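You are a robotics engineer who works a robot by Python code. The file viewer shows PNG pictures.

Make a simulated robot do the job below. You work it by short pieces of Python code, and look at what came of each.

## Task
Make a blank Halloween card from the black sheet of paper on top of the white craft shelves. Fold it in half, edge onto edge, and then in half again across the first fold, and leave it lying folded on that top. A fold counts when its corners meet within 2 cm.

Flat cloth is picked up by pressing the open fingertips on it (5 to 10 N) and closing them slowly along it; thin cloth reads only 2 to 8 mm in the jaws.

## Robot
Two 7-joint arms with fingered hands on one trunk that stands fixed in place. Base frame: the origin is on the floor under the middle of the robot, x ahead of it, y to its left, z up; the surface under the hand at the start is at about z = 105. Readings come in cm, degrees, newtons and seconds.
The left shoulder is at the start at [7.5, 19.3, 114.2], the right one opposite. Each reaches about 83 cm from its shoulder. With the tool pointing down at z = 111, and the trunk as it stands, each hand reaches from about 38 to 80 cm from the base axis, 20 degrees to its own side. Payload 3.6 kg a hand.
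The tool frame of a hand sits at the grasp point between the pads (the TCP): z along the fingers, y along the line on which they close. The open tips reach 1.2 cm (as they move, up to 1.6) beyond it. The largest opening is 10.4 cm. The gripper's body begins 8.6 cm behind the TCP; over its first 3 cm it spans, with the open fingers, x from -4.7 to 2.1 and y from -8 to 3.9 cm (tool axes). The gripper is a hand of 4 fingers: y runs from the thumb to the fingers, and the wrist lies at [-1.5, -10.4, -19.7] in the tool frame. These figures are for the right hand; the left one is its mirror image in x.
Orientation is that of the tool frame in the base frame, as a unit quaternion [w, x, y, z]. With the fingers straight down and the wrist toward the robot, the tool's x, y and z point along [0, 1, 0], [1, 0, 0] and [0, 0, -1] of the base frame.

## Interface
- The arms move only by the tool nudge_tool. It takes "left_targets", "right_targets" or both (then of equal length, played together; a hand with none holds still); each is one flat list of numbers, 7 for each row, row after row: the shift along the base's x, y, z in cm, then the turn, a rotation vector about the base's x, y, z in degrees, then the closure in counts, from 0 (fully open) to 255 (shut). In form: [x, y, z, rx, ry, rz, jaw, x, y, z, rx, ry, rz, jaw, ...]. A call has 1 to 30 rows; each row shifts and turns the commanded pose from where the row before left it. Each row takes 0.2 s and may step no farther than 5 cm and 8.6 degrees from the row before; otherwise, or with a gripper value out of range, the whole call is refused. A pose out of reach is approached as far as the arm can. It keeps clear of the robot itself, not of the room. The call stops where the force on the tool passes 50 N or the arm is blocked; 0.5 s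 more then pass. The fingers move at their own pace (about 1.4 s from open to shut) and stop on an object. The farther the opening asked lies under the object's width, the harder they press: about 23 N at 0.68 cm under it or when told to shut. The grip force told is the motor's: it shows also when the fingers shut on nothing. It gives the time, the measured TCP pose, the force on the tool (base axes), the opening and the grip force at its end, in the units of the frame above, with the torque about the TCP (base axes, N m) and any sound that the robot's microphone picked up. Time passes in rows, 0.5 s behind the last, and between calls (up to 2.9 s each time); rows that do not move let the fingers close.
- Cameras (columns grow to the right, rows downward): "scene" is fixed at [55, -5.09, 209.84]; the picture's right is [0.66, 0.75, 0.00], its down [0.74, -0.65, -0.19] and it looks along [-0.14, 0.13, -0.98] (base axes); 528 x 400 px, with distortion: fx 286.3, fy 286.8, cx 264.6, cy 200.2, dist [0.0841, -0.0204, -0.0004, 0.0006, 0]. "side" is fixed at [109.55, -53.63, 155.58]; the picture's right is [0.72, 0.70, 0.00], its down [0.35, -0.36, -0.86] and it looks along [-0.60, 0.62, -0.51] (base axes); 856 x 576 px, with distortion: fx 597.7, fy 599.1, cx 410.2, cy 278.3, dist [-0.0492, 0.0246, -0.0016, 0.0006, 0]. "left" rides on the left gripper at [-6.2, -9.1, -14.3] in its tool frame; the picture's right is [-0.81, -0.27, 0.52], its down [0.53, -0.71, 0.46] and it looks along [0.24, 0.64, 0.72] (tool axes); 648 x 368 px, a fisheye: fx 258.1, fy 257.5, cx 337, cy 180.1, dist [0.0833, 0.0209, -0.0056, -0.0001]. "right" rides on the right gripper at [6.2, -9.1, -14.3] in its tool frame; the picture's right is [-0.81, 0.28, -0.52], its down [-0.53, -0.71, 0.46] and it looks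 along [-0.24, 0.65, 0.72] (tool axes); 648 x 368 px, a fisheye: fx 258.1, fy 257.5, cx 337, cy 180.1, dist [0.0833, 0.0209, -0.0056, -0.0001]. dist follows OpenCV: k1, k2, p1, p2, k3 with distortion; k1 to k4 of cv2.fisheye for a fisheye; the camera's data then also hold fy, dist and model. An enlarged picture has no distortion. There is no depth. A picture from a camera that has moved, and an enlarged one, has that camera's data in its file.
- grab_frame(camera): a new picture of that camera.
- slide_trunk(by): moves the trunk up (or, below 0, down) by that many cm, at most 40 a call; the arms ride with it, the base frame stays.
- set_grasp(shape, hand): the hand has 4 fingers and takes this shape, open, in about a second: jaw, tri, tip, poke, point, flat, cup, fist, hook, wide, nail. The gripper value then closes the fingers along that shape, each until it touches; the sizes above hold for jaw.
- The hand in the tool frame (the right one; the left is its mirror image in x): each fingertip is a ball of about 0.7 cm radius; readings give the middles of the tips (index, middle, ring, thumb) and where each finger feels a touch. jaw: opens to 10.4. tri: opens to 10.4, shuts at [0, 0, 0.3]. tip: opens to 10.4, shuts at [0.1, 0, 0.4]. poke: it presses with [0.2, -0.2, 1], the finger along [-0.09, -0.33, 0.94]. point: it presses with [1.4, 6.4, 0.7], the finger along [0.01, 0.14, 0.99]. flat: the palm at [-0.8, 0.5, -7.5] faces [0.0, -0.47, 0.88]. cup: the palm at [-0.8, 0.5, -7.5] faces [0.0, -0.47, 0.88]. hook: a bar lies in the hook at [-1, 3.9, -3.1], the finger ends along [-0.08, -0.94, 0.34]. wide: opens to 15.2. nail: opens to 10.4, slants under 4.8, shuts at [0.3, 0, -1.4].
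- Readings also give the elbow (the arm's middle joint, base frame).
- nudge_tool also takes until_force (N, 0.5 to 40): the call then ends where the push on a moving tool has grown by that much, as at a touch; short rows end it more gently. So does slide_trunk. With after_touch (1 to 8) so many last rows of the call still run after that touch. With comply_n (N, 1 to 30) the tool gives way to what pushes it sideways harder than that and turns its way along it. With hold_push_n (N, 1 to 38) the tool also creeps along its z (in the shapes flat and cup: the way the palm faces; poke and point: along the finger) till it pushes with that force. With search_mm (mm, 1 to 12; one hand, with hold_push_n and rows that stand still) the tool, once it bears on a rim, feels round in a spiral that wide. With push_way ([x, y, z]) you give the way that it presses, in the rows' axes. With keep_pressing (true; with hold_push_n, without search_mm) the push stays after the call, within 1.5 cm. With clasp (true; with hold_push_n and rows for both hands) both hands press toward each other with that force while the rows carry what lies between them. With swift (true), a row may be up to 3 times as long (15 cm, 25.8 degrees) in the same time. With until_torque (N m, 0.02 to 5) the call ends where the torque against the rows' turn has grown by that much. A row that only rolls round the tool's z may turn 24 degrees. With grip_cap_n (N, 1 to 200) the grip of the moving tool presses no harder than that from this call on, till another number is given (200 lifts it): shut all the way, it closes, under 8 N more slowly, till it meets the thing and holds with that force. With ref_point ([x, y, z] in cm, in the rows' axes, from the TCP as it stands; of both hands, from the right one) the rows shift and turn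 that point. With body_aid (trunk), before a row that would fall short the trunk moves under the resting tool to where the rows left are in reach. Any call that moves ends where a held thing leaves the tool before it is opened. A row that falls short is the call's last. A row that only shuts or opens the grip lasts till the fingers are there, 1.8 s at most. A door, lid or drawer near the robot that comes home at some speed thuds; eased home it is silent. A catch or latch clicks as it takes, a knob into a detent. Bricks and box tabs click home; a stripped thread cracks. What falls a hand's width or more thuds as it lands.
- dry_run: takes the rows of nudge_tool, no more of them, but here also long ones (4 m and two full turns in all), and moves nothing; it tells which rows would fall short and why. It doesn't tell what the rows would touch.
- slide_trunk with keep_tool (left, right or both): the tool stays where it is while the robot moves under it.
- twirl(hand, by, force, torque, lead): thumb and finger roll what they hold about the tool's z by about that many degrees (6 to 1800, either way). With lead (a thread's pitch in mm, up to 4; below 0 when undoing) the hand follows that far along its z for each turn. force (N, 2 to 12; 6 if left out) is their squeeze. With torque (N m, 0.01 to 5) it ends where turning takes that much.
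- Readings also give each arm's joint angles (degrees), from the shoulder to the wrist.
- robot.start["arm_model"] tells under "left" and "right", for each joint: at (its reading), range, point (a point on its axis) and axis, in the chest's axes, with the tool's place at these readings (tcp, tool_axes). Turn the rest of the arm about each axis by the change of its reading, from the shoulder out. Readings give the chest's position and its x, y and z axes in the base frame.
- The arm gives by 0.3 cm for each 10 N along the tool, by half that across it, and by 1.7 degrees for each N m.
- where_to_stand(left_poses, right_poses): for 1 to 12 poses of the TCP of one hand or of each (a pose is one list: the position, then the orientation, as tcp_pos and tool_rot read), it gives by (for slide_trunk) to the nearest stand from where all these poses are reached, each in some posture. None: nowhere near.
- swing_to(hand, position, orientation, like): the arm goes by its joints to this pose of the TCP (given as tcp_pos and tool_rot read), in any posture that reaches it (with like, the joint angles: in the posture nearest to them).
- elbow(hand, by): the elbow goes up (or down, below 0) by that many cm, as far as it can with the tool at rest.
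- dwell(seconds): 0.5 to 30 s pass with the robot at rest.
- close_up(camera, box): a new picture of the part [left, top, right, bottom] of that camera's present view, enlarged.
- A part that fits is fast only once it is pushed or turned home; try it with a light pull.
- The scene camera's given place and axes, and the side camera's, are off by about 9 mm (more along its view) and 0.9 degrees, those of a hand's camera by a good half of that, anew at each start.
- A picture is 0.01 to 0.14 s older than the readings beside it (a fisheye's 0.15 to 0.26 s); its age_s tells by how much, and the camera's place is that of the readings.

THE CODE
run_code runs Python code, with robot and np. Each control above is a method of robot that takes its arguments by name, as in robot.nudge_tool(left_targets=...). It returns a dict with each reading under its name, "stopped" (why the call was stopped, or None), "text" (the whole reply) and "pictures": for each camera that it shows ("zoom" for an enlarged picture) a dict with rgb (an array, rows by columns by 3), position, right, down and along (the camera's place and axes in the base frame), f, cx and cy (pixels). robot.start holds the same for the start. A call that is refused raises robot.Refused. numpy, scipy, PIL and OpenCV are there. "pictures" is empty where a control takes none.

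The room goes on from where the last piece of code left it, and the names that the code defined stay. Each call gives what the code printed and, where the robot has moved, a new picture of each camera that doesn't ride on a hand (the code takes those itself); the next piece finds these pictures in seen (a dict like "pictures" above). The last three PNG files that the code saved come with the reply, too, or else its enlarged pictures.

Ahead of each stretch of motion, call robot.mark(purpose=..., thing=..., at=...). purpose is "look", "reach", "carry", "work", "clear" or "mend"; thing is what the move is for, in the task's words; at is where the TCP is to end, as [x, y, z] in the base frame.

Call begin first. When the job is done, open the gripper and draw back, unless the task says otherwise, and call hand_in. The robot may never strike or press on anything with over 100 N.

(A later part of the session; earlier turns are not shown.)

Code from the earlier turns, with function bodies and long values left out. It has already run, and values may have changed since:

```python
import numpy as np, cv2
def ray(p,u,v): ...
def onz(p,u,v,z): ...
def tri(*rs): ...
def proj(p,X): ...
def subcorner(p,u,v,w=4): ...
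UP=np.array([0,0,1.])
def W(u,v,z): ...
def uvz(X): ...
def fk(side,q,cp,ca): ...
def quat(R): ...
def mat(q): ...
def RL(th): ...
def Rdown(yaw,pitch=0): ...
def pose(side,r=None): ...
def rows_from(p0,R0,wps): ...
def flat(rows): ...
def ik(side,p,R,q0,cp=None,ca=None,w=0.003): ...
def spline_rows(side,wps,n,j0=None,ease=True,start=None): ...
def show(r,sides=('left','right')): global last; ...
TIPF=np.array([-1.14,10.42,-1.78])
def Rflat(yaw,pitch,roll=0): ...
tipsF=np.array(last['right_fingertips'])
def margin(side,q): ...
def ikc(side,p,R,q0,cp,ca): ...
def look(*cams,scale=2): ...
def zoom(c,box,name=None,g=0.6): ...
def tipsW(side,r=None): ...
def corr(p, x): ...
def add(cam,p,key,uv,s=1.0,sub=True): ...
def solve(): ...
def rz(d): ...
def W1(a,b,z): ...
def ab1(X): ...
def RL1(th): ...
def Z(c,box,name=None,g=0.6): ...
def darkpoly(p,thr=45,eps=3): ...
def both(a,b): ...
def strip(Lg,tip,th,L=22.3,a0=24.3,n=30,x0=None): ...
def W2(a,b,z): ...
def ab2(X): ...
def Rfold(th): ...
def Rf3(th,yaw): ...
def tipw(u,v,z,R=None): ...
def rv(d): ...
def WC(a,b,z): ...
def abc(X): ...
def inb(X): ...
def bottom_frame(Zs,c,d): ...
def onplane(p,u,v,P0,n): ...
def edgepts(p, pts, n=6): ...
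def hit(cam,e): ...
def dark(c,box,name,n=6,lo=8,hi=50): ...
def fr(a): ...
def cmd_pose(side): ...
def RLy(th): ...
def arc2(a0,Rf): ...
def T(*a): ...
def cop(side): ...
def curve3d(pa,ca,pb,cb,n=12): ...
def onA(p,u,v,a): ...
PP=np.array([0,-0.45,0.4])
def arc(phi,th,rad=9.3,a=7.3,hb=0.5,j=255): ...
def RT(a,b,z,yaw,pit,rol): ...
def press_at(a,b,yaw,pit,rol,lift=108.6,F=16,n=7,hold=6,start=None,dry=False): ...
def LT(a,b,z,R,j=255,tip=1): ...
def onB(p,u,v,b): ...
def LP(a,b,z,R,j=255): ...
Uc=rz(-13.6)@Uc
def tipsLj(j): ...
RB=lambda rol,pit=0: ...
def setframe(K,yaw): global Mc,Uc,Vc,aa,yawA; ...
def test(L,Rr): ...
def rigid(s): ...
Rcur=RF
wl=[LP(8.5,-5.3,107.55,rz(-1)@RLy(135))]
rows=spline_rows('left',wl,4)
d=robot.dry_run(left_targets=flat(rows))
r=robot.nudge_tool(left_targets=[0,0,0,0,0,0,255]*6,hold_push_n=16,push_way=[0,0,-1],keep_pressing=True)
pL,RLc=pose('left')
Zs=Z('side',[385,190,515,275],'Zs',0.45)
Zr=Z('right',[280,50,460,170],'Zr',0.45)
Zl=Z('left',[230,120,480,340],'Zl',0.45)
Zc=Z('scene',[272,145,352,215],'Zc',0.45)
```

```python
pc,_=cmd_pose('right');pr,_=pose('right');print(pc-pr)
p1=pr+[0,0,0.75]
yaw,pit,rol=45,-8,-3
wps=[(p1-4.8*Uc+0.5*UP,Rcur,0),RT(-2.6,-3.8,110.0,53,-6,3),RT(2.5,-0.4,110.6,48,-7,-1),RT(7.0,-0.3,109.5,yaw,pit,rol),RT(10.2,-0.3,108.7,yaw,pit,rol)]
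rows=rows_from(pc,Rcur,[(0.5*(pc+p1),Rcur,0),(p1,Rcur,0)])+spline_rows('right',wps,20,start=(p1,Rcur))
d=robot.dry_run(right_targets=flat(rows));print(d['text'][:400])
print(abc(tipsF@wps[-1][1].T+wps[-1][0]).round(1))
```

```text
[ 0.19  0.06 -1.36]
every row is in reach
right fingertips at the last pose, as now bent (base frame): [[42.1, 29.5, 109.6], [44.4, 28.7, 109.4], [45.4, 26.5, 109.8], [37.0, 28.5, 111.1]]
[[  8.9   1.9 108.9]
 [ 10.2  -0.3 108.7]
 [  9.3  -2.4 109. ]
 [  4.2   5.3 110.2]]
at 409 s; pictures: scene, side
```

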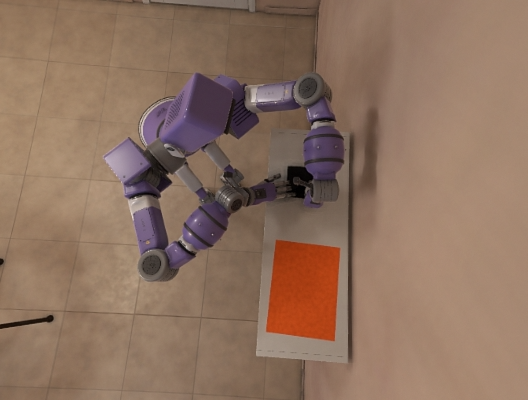

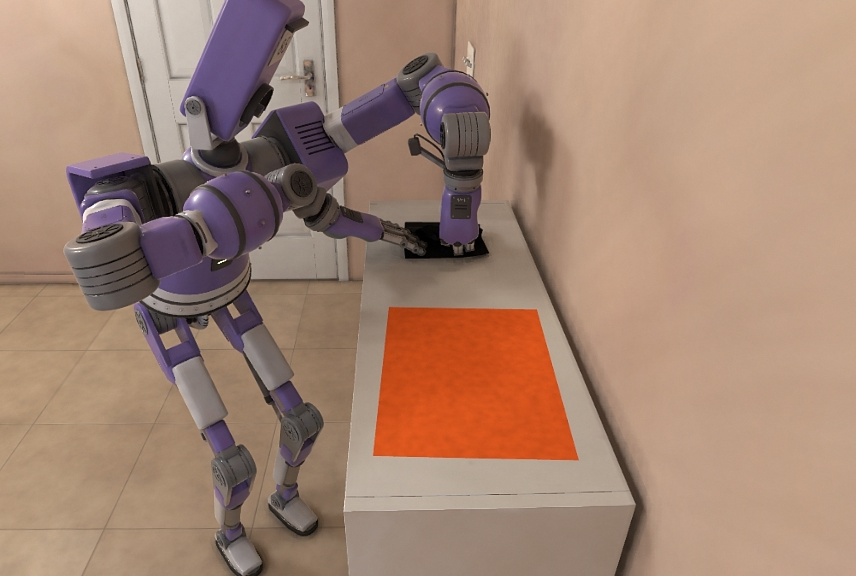

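```python
pc2=pc+[0,0,0.65]
rows=rows_from(pc2,Rcur,[(0.5*(pc2+p1),Rcur,0),(p1,Rcur,0)])+spline_rows('right',wps,20,start=(p1,Rcur))
robot.mark(purpose='reach',thing='black sheet: crease of the second fold',at=wps[-1][0].round(1).tolist())
r=robot.nudge_tool(right_targets=flat(rows));show(r)
Rcur=wps[-1][1]
print(abc(tipsW('left')).round(1),abc(tipsW('right')).round(1),abc(cop('left')))
Zs=Z('side',[385,190,515,275],'Zs',0.45)
Zr=Z('right',[250,30,480,190],'Zr',0.45)
Zl=Z('left',[230,120,500,350],'Zl',0.45)
```

```text
t 414.8 stopped None
left tcp uvz [ 17.08  12.36 106.46] F [0.3, -2.9, 17.3] T [-0.05, -0.25, -0.06] gap 0.0 grip 10.0 q [-20.1, 142.8, 55.6, 89.4, 119.3, -90.9, -9.3] elbow [ -4.98   9.53 129.26]
   tips [[16.9, 11.6, 105.83], [16.93, 13.49, 105.95], [17.45, 15.19, 106.36], [16.14, 12.43, 106.83]]
right tcp uvz [ 10.22   4.34 105.21] F [0.5, -0.4, 0.4] T [-0.03, 0.02, 0.02] gap 9.61 grip 0.0 q [143.9, -2.0, -89.2, 111.4, -112.8, 69.8, -102.5] elbow [ 35.08 -23.83 126.54]
   tips [[9.15, 13.54, 108.85], [11.41, 14.55, 108.55], [13.62, 13.57, 109.1], [6.11, 9.39, 110.38]]
  | left_still pressing with: 16
  | left_touch: [[-0.59, 0.83, 1.24], [1.19, 2.04, 0.05], -, -]
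  | right joints allow a turn about the tool's z of: [30.0, -40.0]
  | chest position: [5.66, -0.05, 114.96]
[[  7.8  -6.  105.8]
 [  9.6  -5.8 105.9]
 [ 11.4  -6.2 106.4]
 [  8.5  -5.1 106.8]] [[  8.8   1.9 108.9]
 [ 10.1  -0.2 108.5]
 [  9.4  -2.5 109.1]
 [  4.4   4.5 110.4]] [  9.58  -7.07 105.05]
at 415 s; pictures: scene, side, Zs.png, Zr.png, Zl.png
```

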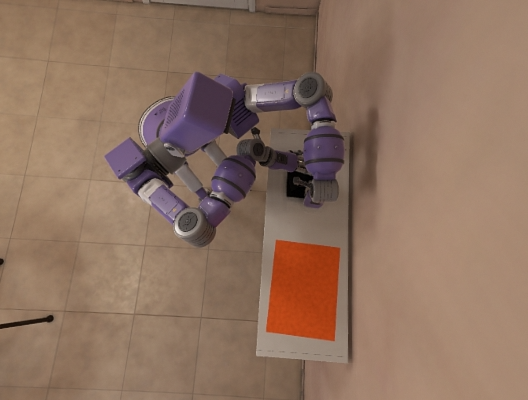

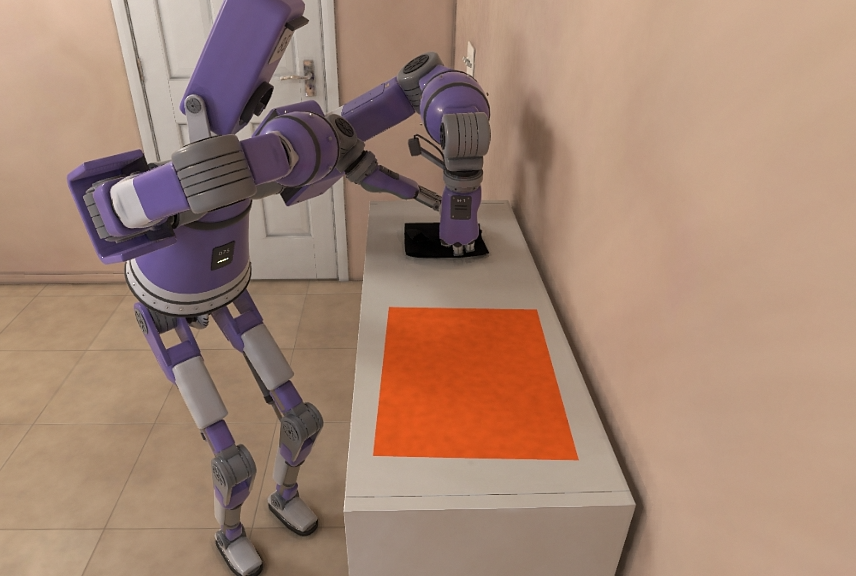

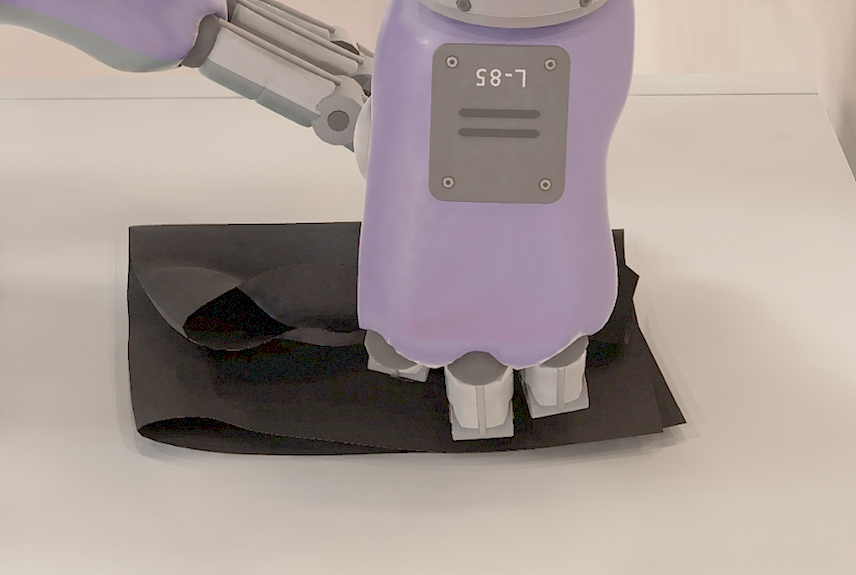

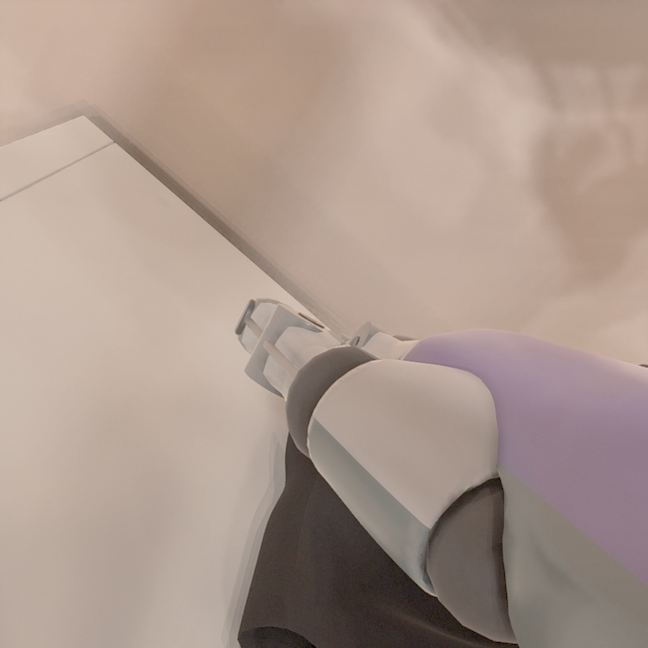

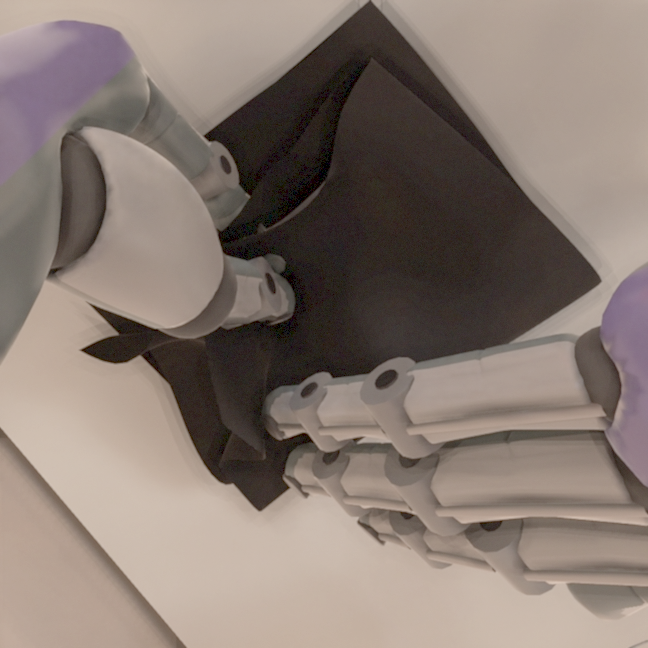

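```python
Zl2=Z('left',[255,205,395,335],'Zl2',0.35)
Zs2=Z('side',[465,210,505,265],'Zs2',0.35)
Zc=Z('scene',[272,145,352,215],'Zc',0.45)
```

```text
at 415 s; pictures: Zl2.png, Zs2.png, Zc.png
```

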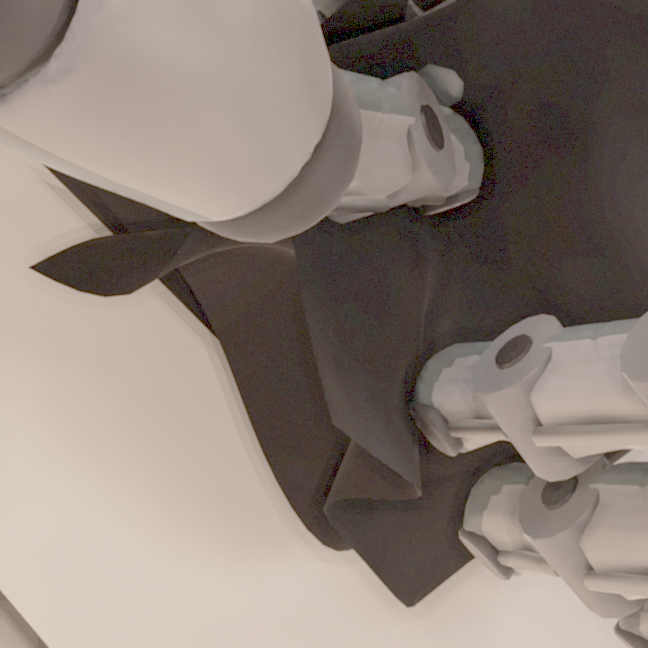

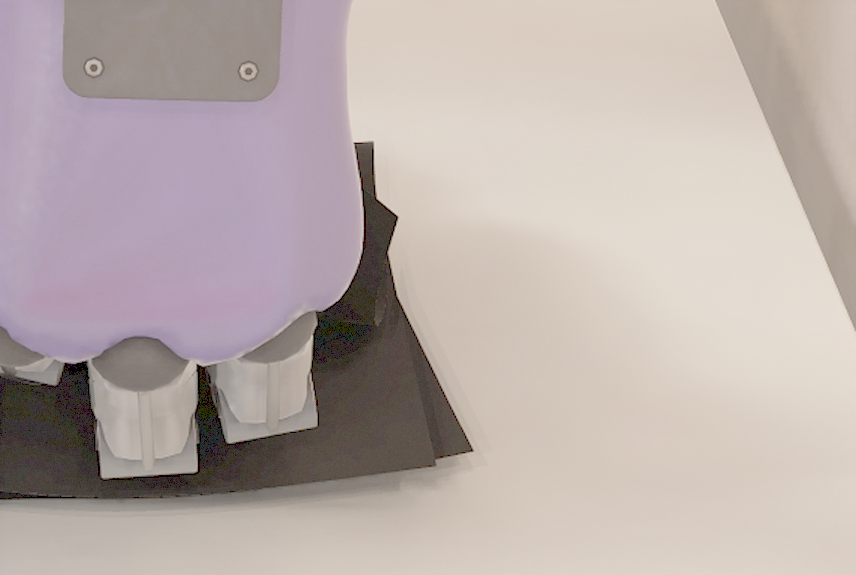

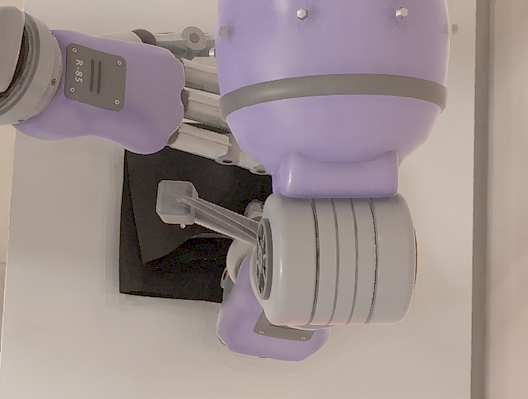

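```python
wps=[RT(11.8,-0.7,108.7,44,-8,-2),RT(13.4,-0.7,108.3,44,-8,-1)]
rows=spline_rows('right',wps,7)
d=robot.dry_run(right_targets=flat(rows));print(d['text'][:300])
robot.mark(purpose='mend',thing='black sheet: lay the raised corner over',at=wps[-1][0].round(1).tolist())
r=robot.nudge_tool(right_targets=flat(rows));show(r)
Rcur=wps[-1][1]
print(abc(tipsW('right')).round(1))
Zl2=Z('left',[245,195,405,345],'Zl2',0.35)
Zs=Z('side',[425,190,515,275],'Zs',0.4)
```

```text
every row is in reach
right fingertips at the last pose, as now bent (base frame): [[44.9, 31.6, 108.8], [47.2, 30.7, 108.5], [48.1, 28.6, 108.9], [39.8, 30.6, 110.5]]
t 416.7 stopped None
left tcp uvz [ 17.08  12.36 106.46] F [0.8, -2.4, 16.2] T [-0.05, -0.23, -0.08] gap 0.0 grip 10.1 q [-20.1, 142.8, 55.6, 89.4, 119.3, -90.9, -9.4] elbow [ -4.98   9.53 129.26]
   tips [[16.9, 11.6, 105.83], [16.93, 13.49, 105.95], [17.45, 15.19, 106.36], [16.14, 12.43, 106.83]]
right tcp uvz [ 10.58   7.75 105.01] F [0.1, 0.9, 0.9] T [-0.03, 0.01, -0.01] gap 9.61 grip 0.0 q [141.9, -4.5, -90.1, 103.3, -112.9, 66.9, -106.0] elbow [ 34.2  -22.23 125.46]
   tips [[9.78, 16.96, 108.7], [12.05, 17.93, 108.33], [14.26, 16.91, 108.82], [6.71, 12.85, 110.31]]
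  | left_still pressing with: 16
  | left_touch: [[-0.46, 0.8, 1.18], [1.19, 2.09, -0.07], -, -]
  | right joints allow a turn about the tool's z of: [50.0, -40.0]
  | chest position: [5.66, -0.05, 114.96]
[[ 12.3   1.7 108.7]
 [ 13.5  -0.5 108.3]
 [ 12.8  -2.8 108.8]
 [  7.9   4.3 110.3]]
at 417 s; pictures: scene, side, Zl2.png, Zs.png
```

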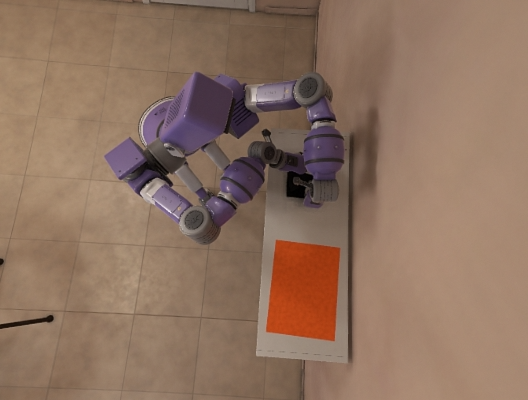

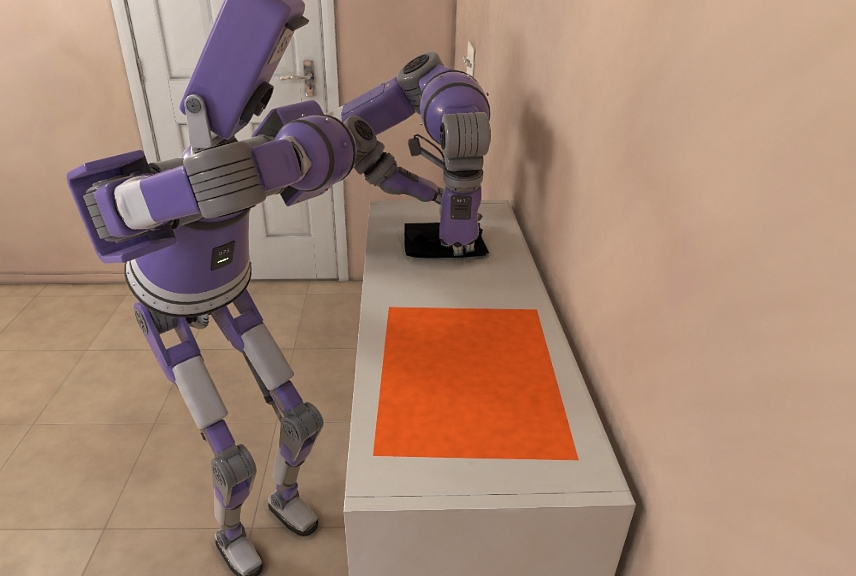

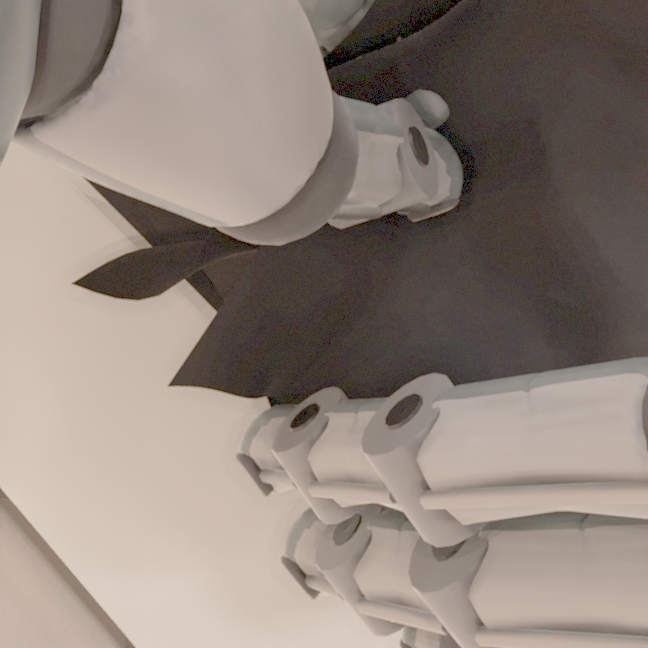

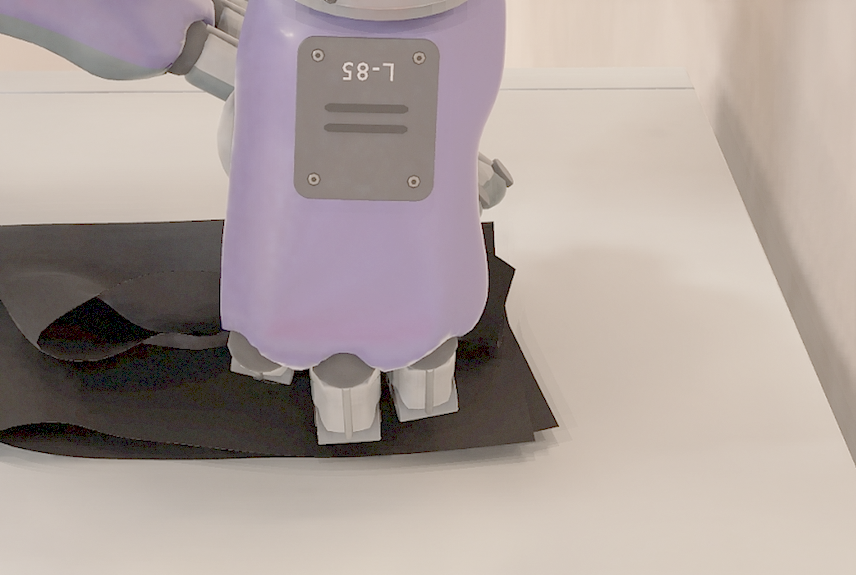

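```python
wps=[RT(13.5,0.2,107.5,44,-8,-2),RT(13.4,0.9,106.7,44,-8,-3)]
rows=spline_rows('right',wps,6)
d=robot.dry_run(right_targets=flat(rows));print(d['text'][:200])
robot.mark(purpose='work',thing='black sheet: crease of the second fold',at=RT(13.4,1.0,105.7,44,-8,-3)[0].round(1).tolist())
r=robot.nudge_tool(right_targets=flat(rows));show(r)
Rcur=wps[-1][1]
print(abc(tipsW('right')).round(1))
Zl2=Z('left',[245,195,405,345],'Zl2',0.35)
Zs=Z('side',[425,190,515,275],'Zs',0.4)
Zr=Z('right',[290,90,480,250],'Zr',0.4)
```

```text
every row is in reach
right fingertips at the last pose, as now bent (base frame): [[43.9, 32.8, 107.2], [46.2, 32.0, 106.9], [47.1, 29.8, 107.4], [38.8, 31.9, 108.7]]
t 418.4 stopped None
left tcp uvz [ 17.08  12.36 106.45] F [0.6, -3.1, 15.7] T [-0.06, -0.2, -0.03] gap 0.0 grip 9.8 q [-20.1, 142.8, 55.6, 89.4, 119.3, -90.9, -9.4] elbow [ -4.98   9.53 129.26]
   tips [[16.9, 11.59, 105.82], [16.93, 13.49, 105.94], [17.45, 15.19, 106.35], [16.06, 12.43, 106.84]]
right tcp uvz [  9.12   8.06 103.62] F [1.2, 0.1, 0.5] T [0.1, -0.09, -0.05] gap 9.61 grip 0.0 q [141.8, -8.2, -91.6, 102.6, -115.3, 68.0, -103.3] elbow [ 32.79 -20.76 125.26]
   tips [[8.25, 17.26, 107.32], [10.76, 18.33, 107.35], [12.71, 17.19, 107.58], [5.11, 13.17, 108.81]]
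  | left_still pressing with: 16
  | left_touch: [[-0.49, 0.85, 1.16], [1.22, 2.12, -0.06], -, -]
  | right joints allow a turn about the tool's z of: [40.0, -40.0]
  | chest position: [5.67, -0.06, 114.96]
[[ 12.4   3.2 107.3]
 [ 13.8   0.8 107.3]
 [ 12.9  -1.2 107.6]
 [  8.    5.9 108.8]]
at 418 s; pictures: scene, side, Zl2.png, Zs.png, Zr.png
```

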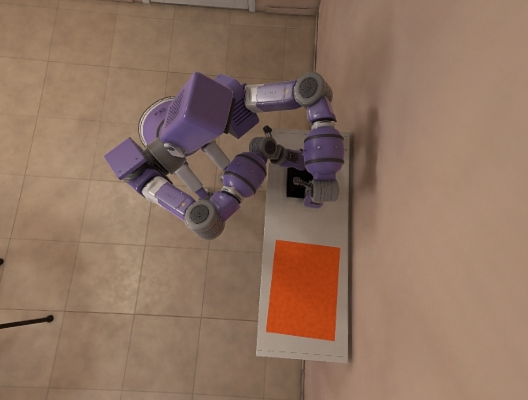

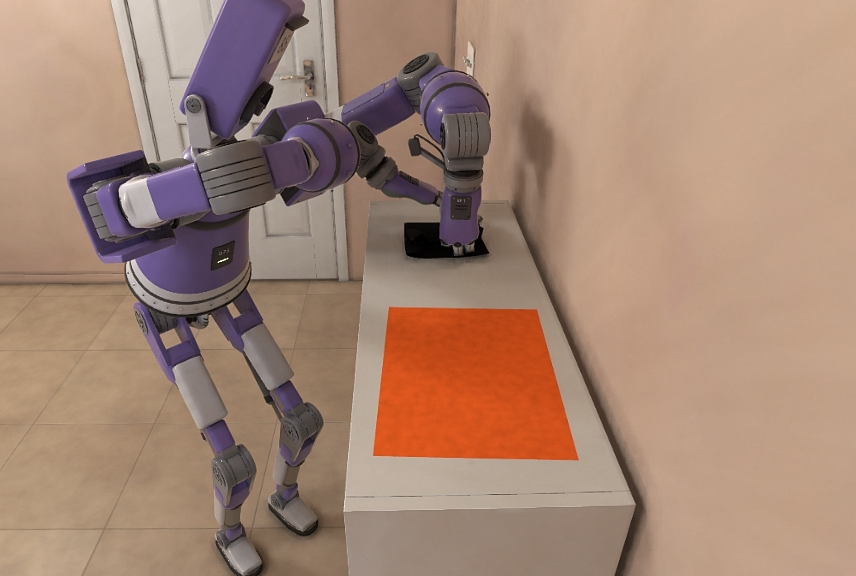

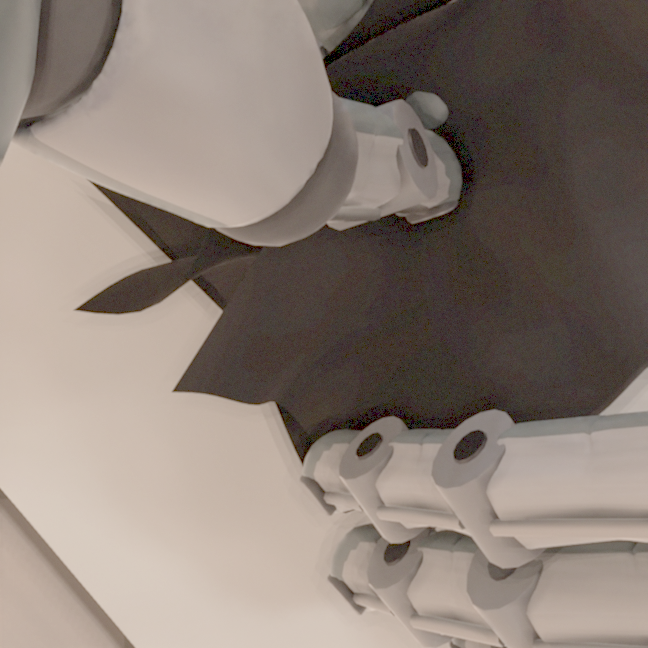

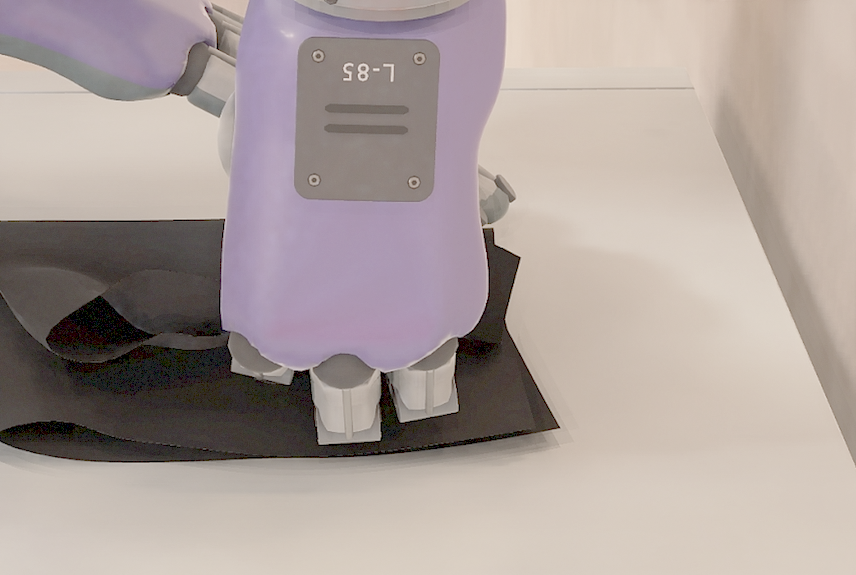

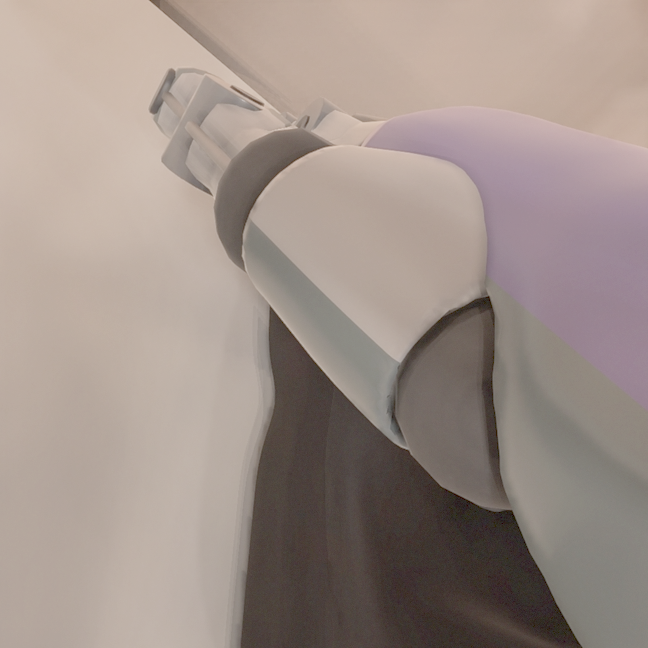

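```python
wps=[RT(12.9,1.1,105.3,44,-8,-3)]
rows=spline_rows('right',wps,4)
r=robot.nudge_tool(right_targets=flat(rows));show(r,('right',))
r=robot.nudge_tool(right_targets=[0,0,0,0,0,0,0]*7,hold_push_n=22,push_way=[0,0,-1],keep_pressing=True);show(r)
print(abc(tipsW('right')).round(1),abc(cop('right')).round(1),abc(tipsW('left')).round(1))
Zl2=Z('left',[230,120,500,350],'Zl2',0.35)
Zs=Z('side',[385,190,515,275],'Zs',0.4)
Zr=Z('right',[250,90,490,300],'Zr',0.4)
```

```text
t 419.7 stopped None
right tcp uvz [  8.78   7.61 102.34] F [3.7, 3.2, 6.5] T [0.21, -0.4, 0.08] gap 9.61 grip 0.1 q [141.0, -8.3, -92.9, 104.6, -117.8, 68.0, -101.0] elbow [ 32.64 -21.03 124.46]
   tips [[7.81, 16.77, 106.12], [10.23, 17.66, 106.02], [12.31, 16.84, 106.78], [4.7, 12.63, 107.56]]
  | left_still pressing with: 16
  | left_touch: [[-0.47, 0.78, 1.24], [1.17, 2.12, -0.02], -, -]
  | right joints allow a turn about the tool's z of: [40.0, -40.0]
  | chest position: [5.66, -0.05, 114.97]
t 421.8 stopped None
left tcp uvz [ 17.1   12.33 106.41] F [1.3, -1.2, 18.1] T [-0.06, -0.17, 0.09] gap 0.0 grip 9.7 q [-20.2, 142.9, 55.5, 89.2, 119.3, -90.8, -9.2] elbow [ -5.26   9.39 129.49]
   tips [[16.92, 11.57, 105.78], [17.04, 13.44, 106.15], [17.45, 15.16, 106.31], [16.07, 12.39, 106.8]]
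right tcp uvz [  8.69   7.65 101.07] F [0.7, -0.6, 18.1] T [0.89, -1.3, -0.07] gap 0.01 grip 0.0 q [139.8, -8.5, -94.8, 106.5, -122.9, 67.8, -97.5] elbow [ 32.74 -20.56 124.01]
   tips [[7.76, 16.82, 105.44], [10.15, 17.79, 105.44], [12.24, 16.67, 105.75], [4.57, 12.46, 106.45]]
  | left_mean force: [1.76, -2.46, 15.85]
  | left_still pressing with: 16
  | left_touch: [[-0.53, 0.79, 1.24], [1.23, 2.12, 0.0], -, -]
  | right_mean force: [0.53, 0.55, 13.0]
  | right_still pressing with: 22
  | right_touch: [[1.17, 9.72, -2.1], [-1.02, 10.72, -1.8], -, -]
  | right joints allow a turn about the tool's z of: [30.0, -40.0]
  | chest position: [5.6, -0.1, 114.96]
[[ 12.    3.7 105.4]
 [ 13.2   1.4 105.4]
 [ 12.3  -0.8 105.7]
 [  7.3   6.4 106.4]] [ 11.6   0.5 105. ] [[  7.7  -6.  105.8]
 [  9.6  -5.9 106.1]
 [ 11.4  -6.2 106.3]
 [  8.5  -5.1 106.8]]
at 422 s; pictures: scene, side, Zl2.png, Zs.png, Zr.png
```

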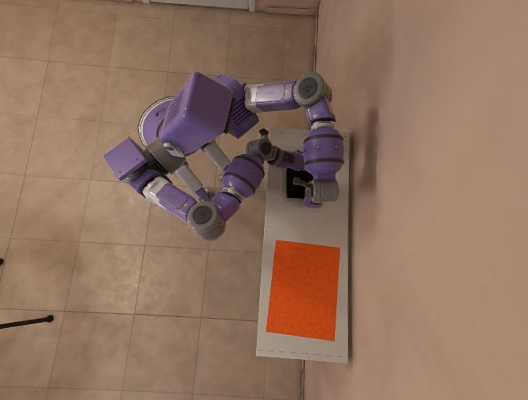

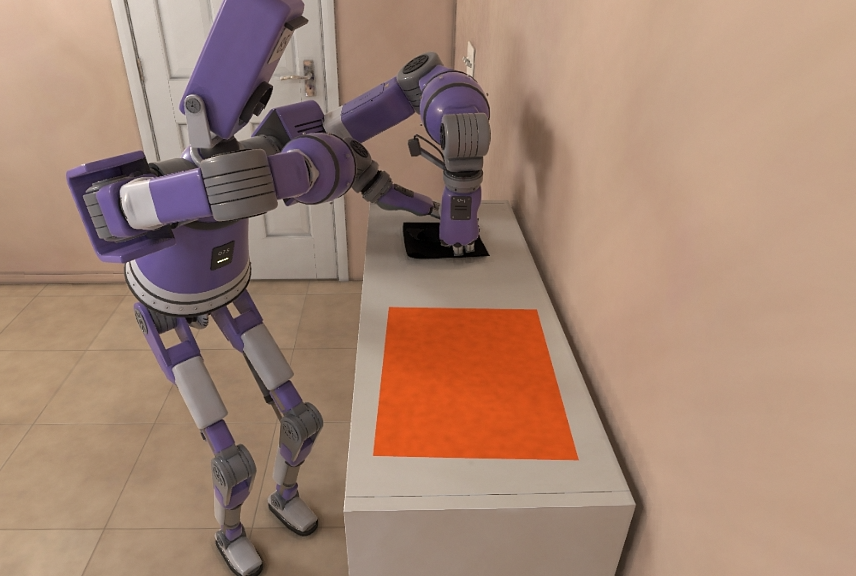

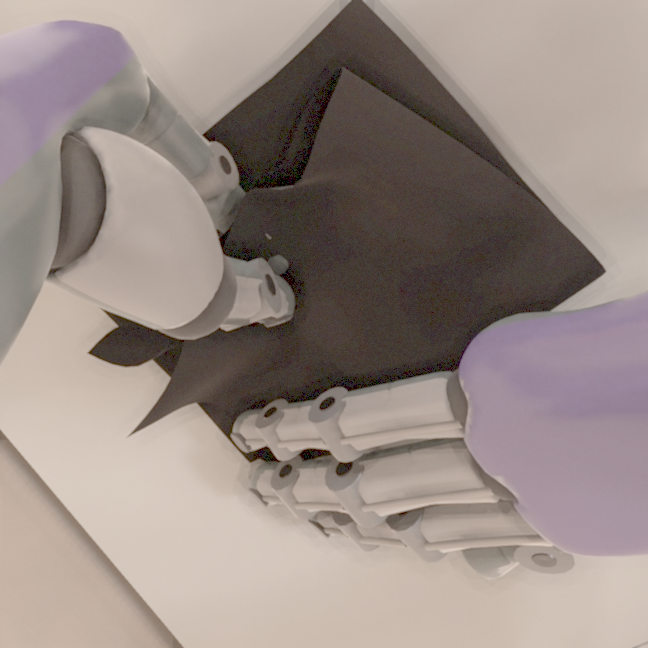

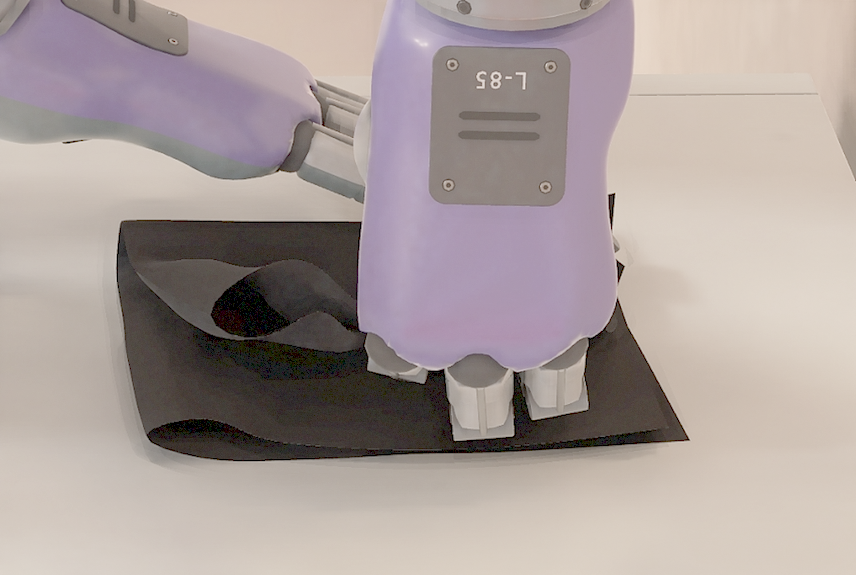

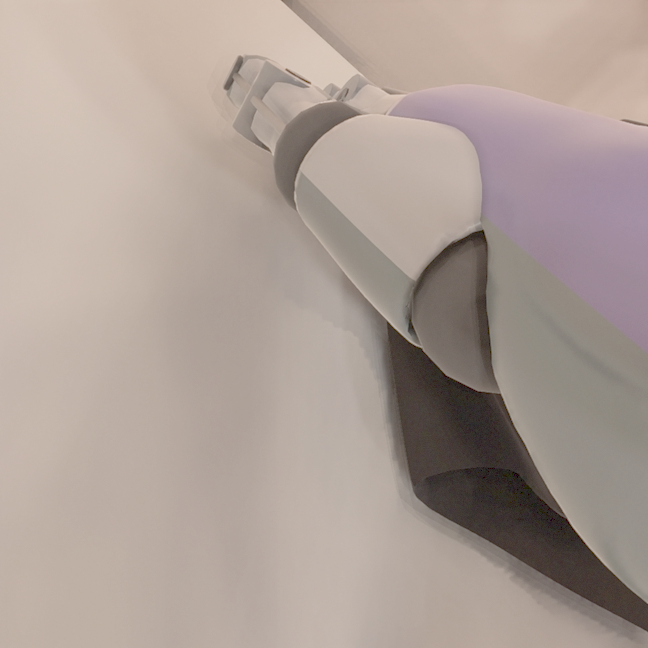

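```python
print('K',T((Zl2,605,272),(Zr,415,493)))
for q in [(555,310),(250,458),(200,405)]: print(q,abc(onz(Zl2,*q,105.4)).round(1))
for q in [(415,493),(400,430),(388,325)]: print('r',q,abc(onz(Zr,*q,105.6)).round(1))
print('D',abc(onz(Zs,689,440,105.3)),'A',abc(onz(Zs,668,428,106)),'M1',T((Zs,147,435),(Zl2,355,-3)))
print('M2',T((Zs,212,312),(Zl2,341,67)),'C',T((Zs,615,195),(Zl2,128,437)),'B',T((Zs,625,266),(Zl2,88,353)))
Zl3=Z('left',[300,270,400,345],'Zl3',0.35)
```

```text
K ([-1.2, -0.2, 106.2], [0.03, 0.03])
(555, 310) [  0.6   0.7 105.4]
(250, 458) [ 13.2   0.4 105.4]
(200, 405) [ 13.6  -2.5 105.4]
r (415, 493) [ -0.6  -1.  105.6]
r (400, 430) [  0.8  -0.6 105.6]
r (388, 325) [  4.1  -0.2 105.6]
D [ 15.17 -10.09 105.3 ] A [ 14.52 -10.74 106.  ] M1 ([0.4, -11.7, 106.0], [0.11, 0.11])
M2 ([2.0, -10.1, 108.9], [0.14, 0.14]) C ([13.2, -4.7, 110.1], [0.02, 0.02]) B ([13.3, -7.4, 109.2], [0.02, 0.02])
at 422 s; pictures: Zl3.png
```

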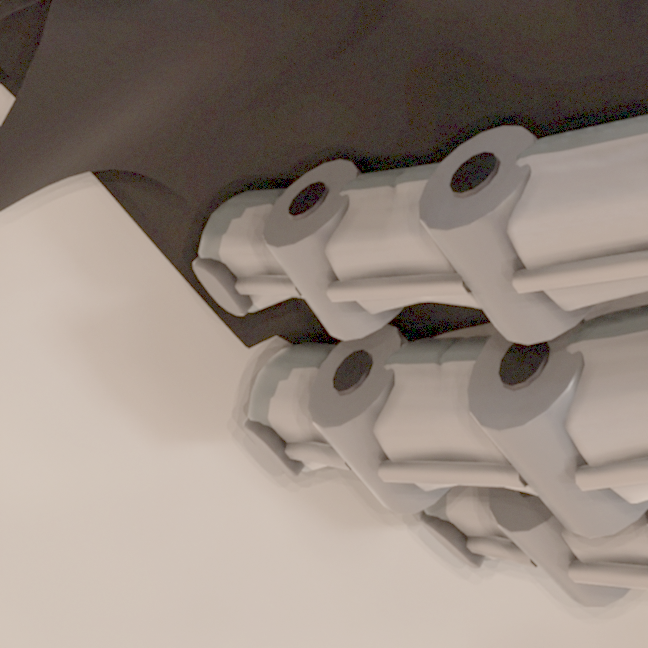

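```python
for a0 in (12.6,13.3):
    P=np.array([onA(Zl2,128,437,a0)]+[onA(Zl3,*q,a0) for q in [(0,210),(50,183),(92,172),(135,175),(170,190),(200,215)]])
    print(a0,P.round(1).tolist(),np.linalg.norm(np.diff(P,axis=0),axis=1).sum())
for q in [(250,348),(275,337),(410,340),(450,330),(495,322)]: print(q,abc(onz(Zl3,*q,105.3)).round(1))
Zl4=Z('left',[300,280,350,330],'Zl4',0.3)
Zs2=Z('side',[465,205,505,265],'Zs2',0.35)
print(abc(Zl3['position']))
```

```text
12.6 [[12.6, -5.0, 110.8], [12.6, -4.2, 108.9], [12.6, -3.8, 107.9], [12.6, -3.3, 107.1], [12.6, -2.7, 106.3], [12.6, -2.1, 105.9], [12.6, -1.5, 105.6]] 6.439380270087615
13.3 [[13.3, -4.6, 110.0], [13.3, -3.8, 108.0], [13.3, -3.4, 106.9], [13.3, -2.9, 106.0], [13.3, -2.3, 105.2], [13.3, -1.6, 104.7], [13.3, -1.0, 104.5]] 6.872388161298819
(250, 348) [ 13.4   0.6 105.3]
(275, 337) [ 13.    0.6 105.3]
(410, 340) [ 11.4   1.5 105.3]
(450, 330) [ 10.8   1.6 105.3]
(495, 322) [ 10.2   1.8 105.3]
[  2.19  -9.68 122.97]
at 422 s; pictures: Zl4.png, Zs2.png
```

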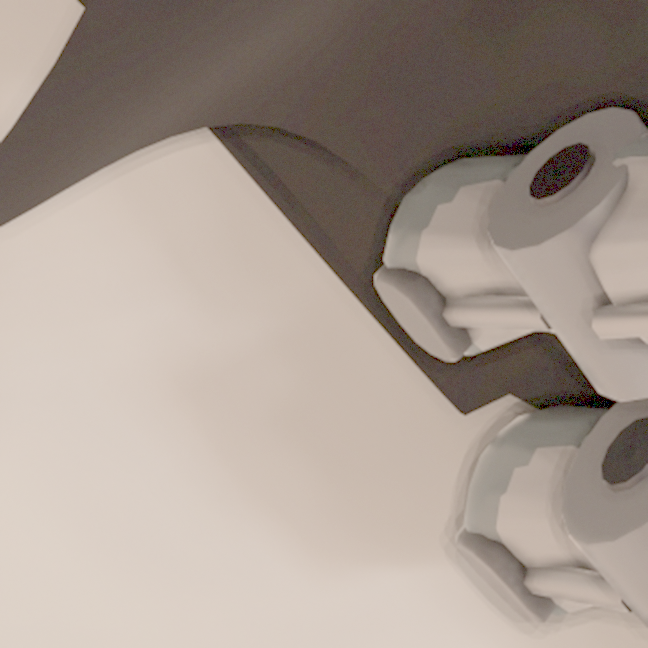

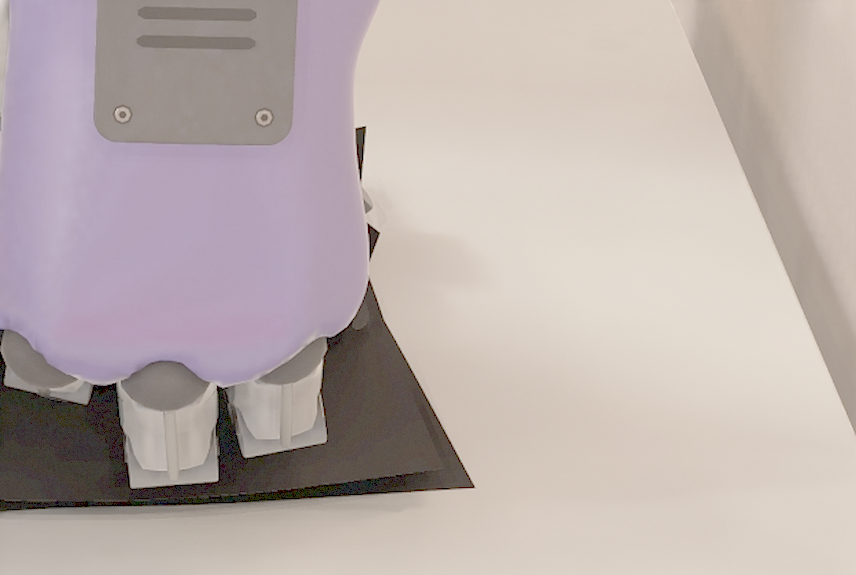

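```python
def press2(a,b,yaw,pit,rol,db=-1.2,zl=108.7,F=20,hold=6,n=11,dry=False):
    global Rcur
    pc,_=cmd_pose('right');pc=pc+[0,0,0.65];pr,_=pose('right')
    cur=abc(pr+Rcur@TIPF)
    R=Rflat(yaw,pit,rol)
    wps=[(WC(cur[0],cur[1],107.2)-Rcur@TIPF,Rcur,0),RT(0.6*cur[0]+0.4*a,0.5*(cur[1]+b+db),zl+0.2,yaw,pit,rol),RT(a,b+db,zl-0.3,yaw,pit,rol),RT(a,b+0.35*db,106.7,yaw,pit,rol),RT(a,b,104.9,yaw,pit,rol)]
    rows=spline_rows('right',wps,n,start=(pc,Rcur))
    d=robot.dry_run(right_targets=flat(rows));print(d['text'].split('\n')[0][:300])
    if dry or not d['text'].startswith('every row'): return False
    robot.mark(purpose='work',thing='black sheet: crease of the second fold',at=RT(a,b,105.5,yaw,pit,rol)[0].round(1).tolist())
    r=robot.nudge_tool(right_targets=flat(rows));Rcur=R
    print('F',r['right_contact_force'],r['stopped'])
    r=robot.nudge_tool(right_targets=[0,0,0,0,0,0,0]*hold,hold_push_n=F,push_way=[0,0,-1],keep_pressing=True);show(r)
    print(abc(tipsW('right')).round(1).tolist(),abc(cop('right')).round(1))
    return True
press2(9.3,0.8,47,-8,-1)
Zl2=Z('left',[230,120,500,350],'Zl2',0.35)
Zs=Z('side',[385,190,515,275],'Zs',0.4)
Zr=Z('right',[250,60,490,280],'Zr',0.4)
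```

```text
every row is in reach
F [1.4, -2.7, 9.4] None
t 426.6 stopped None
left tcp uvz [ 17.12  12.21 106.25] F [1.3, -0.5, 16.0] T [-0.09, -0.18, -0.06] gap 0.0 grip 10.2 q [-19.4, 142.7, 55.7, 89.2, 119.4, -91.4, -9.4] elbow [ -5.32   9.64 129.14]
   tips [[16.95, 11.42, 105.82], [17.0, 13.37, 105.93], [17.49, 15.03, 106.16], [16.14, 12.24, 106.61]]
right tcp uvz [  9.3    3.75 101.53] F [2.1, -4.4, 17.4] T [1.23, -1.27, -0.53] gap 0.01 grip 0.3 q [136.9, -1.9, -90.7, 117.0, -125.0, 71.5, -96.4] elbow [ 36.37 -22.37 122.14]
   tips [[8.28, 12.7, 105.89], [10.66, 13.8, 105.89], [12.76, 12.86, 106.02], [5.26, 8.39, 107.12]]
  | left_mean force: [1.66, -0.17, 15.46]
  | left_still pressing with: 16
  | left_touch: [[-0.34, 0.7, 1.12], [1.2, 1.98, -0.1], -, -]
  | right_mean force: [3.17, -3.45, 14.63]
  | right_still pressing with: 20
  | right joints allow a turn about the tool's z of: [50.0, -40.0]
  | chest position: [5.79, -0.18, 114.46]
[[7.9, 2.7, 105.9], [9.3, 0.4, 105.9], [8.6, -1.7, 106.0], [3.3, 5.2, 107.1]] [  9.    0.3 105. ]
at 427 s; pictures: scene, side, Zl2.png, Zs.png, Zr.png
```

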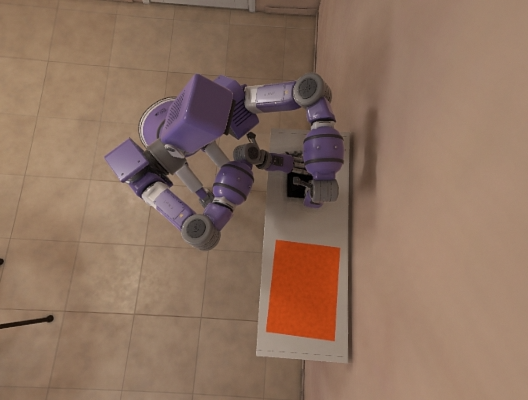

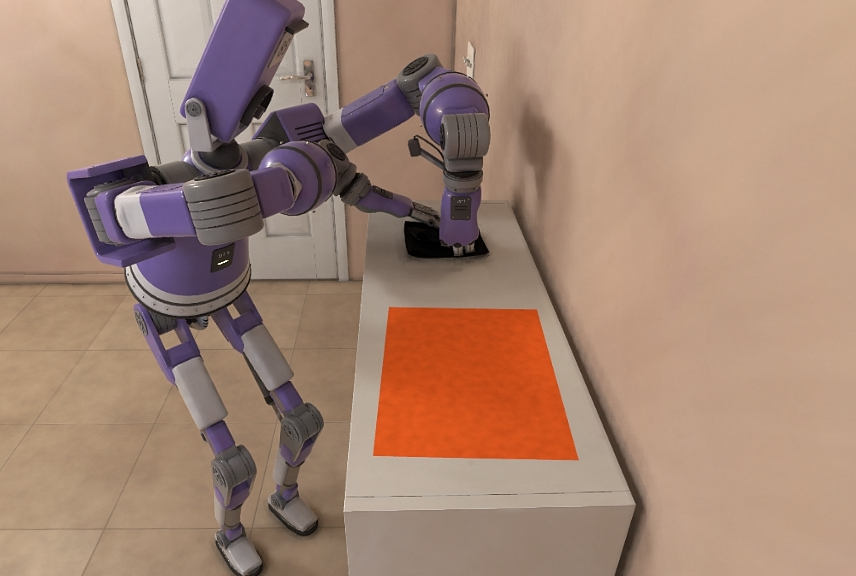

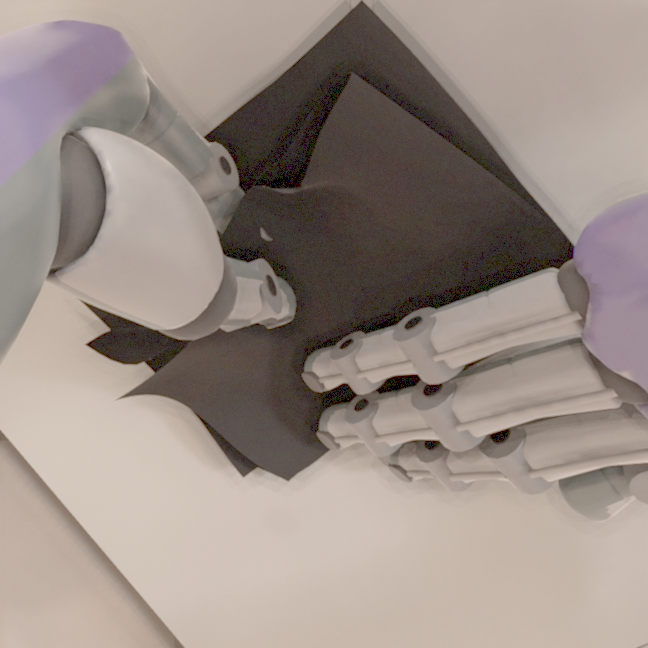

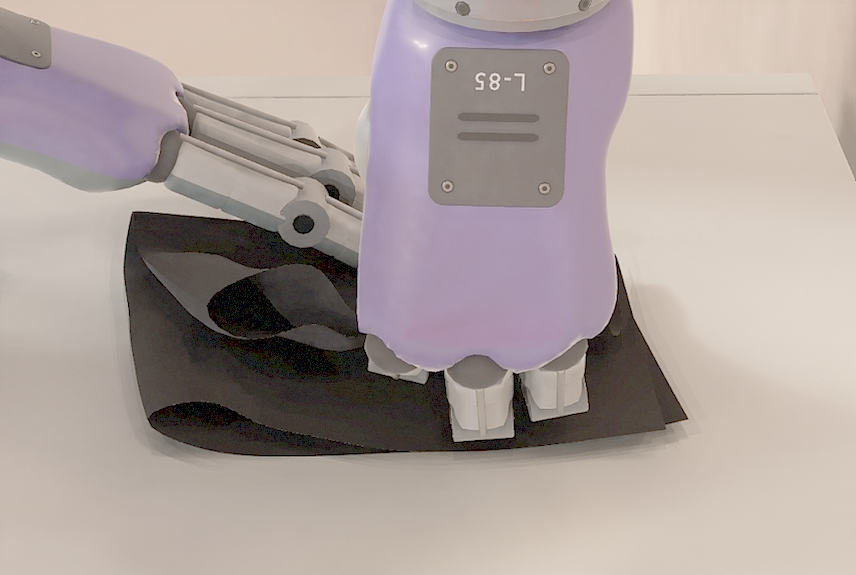

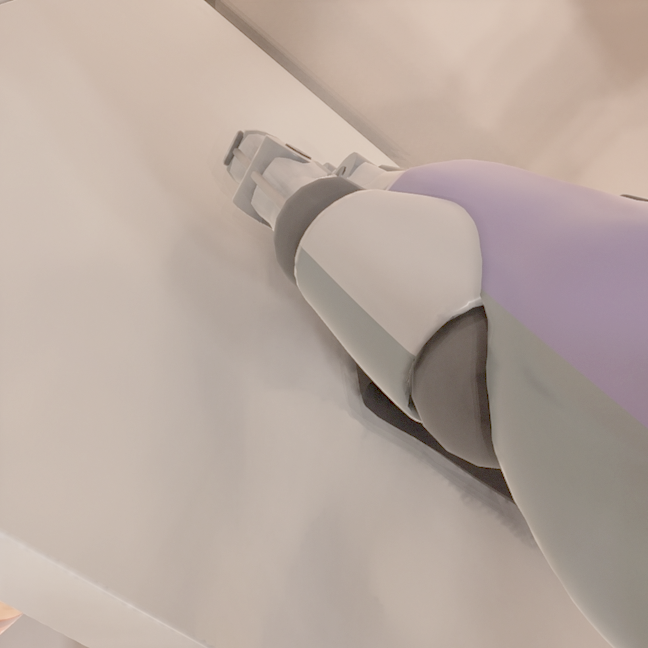

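```python
for q in [(245,476),(290,480),(330,452),(395,462)]: print(q,abc(onz(Zl2,*q,105.4)).round(1))
print('K r',abc(onz(Zr,365,403,106)).round(1),T((Zr,360,385),(Zs,133,213)))
print('D',abc(onz(Zs,688,419,105.9)),'A',abc(onz(Zs,665,429,106)),'M1',T((Zs,149,418),(Zl2,361,2)))
print('M2',T((Zs,207,305),(Zl2,351,73)),'C',onA(Zl2,117,400,13.8),'B',onA(Zl2,86,344,13.5))
```

```text
(245, 476) [ 13.8   0.9 105.4]
(290, 480) [ 12.3   1.8 105.4]
(330, 452) [ 10.2   1.5 105.4]
(395, 462) [  8.3   3.  105.4]
K r [ -1.   -0.3 106. ] ([-0.8, 0.3, 106.6], [0.39, 0.39])
D [ 15.11 -10.   105.9 ] A [ 14.43 -10.8  106.  ] M1 ([0.4, -11.4, 106.3], [0.13, 0.13])
M2 ([1.9, -9.8, 108.9], [0.12, 0.12]) C [ 13.8   -5.46 108.74] B [ 13.5   -7.59 108.71]
at 427 s; pictures: none, as the robot has not moved
```

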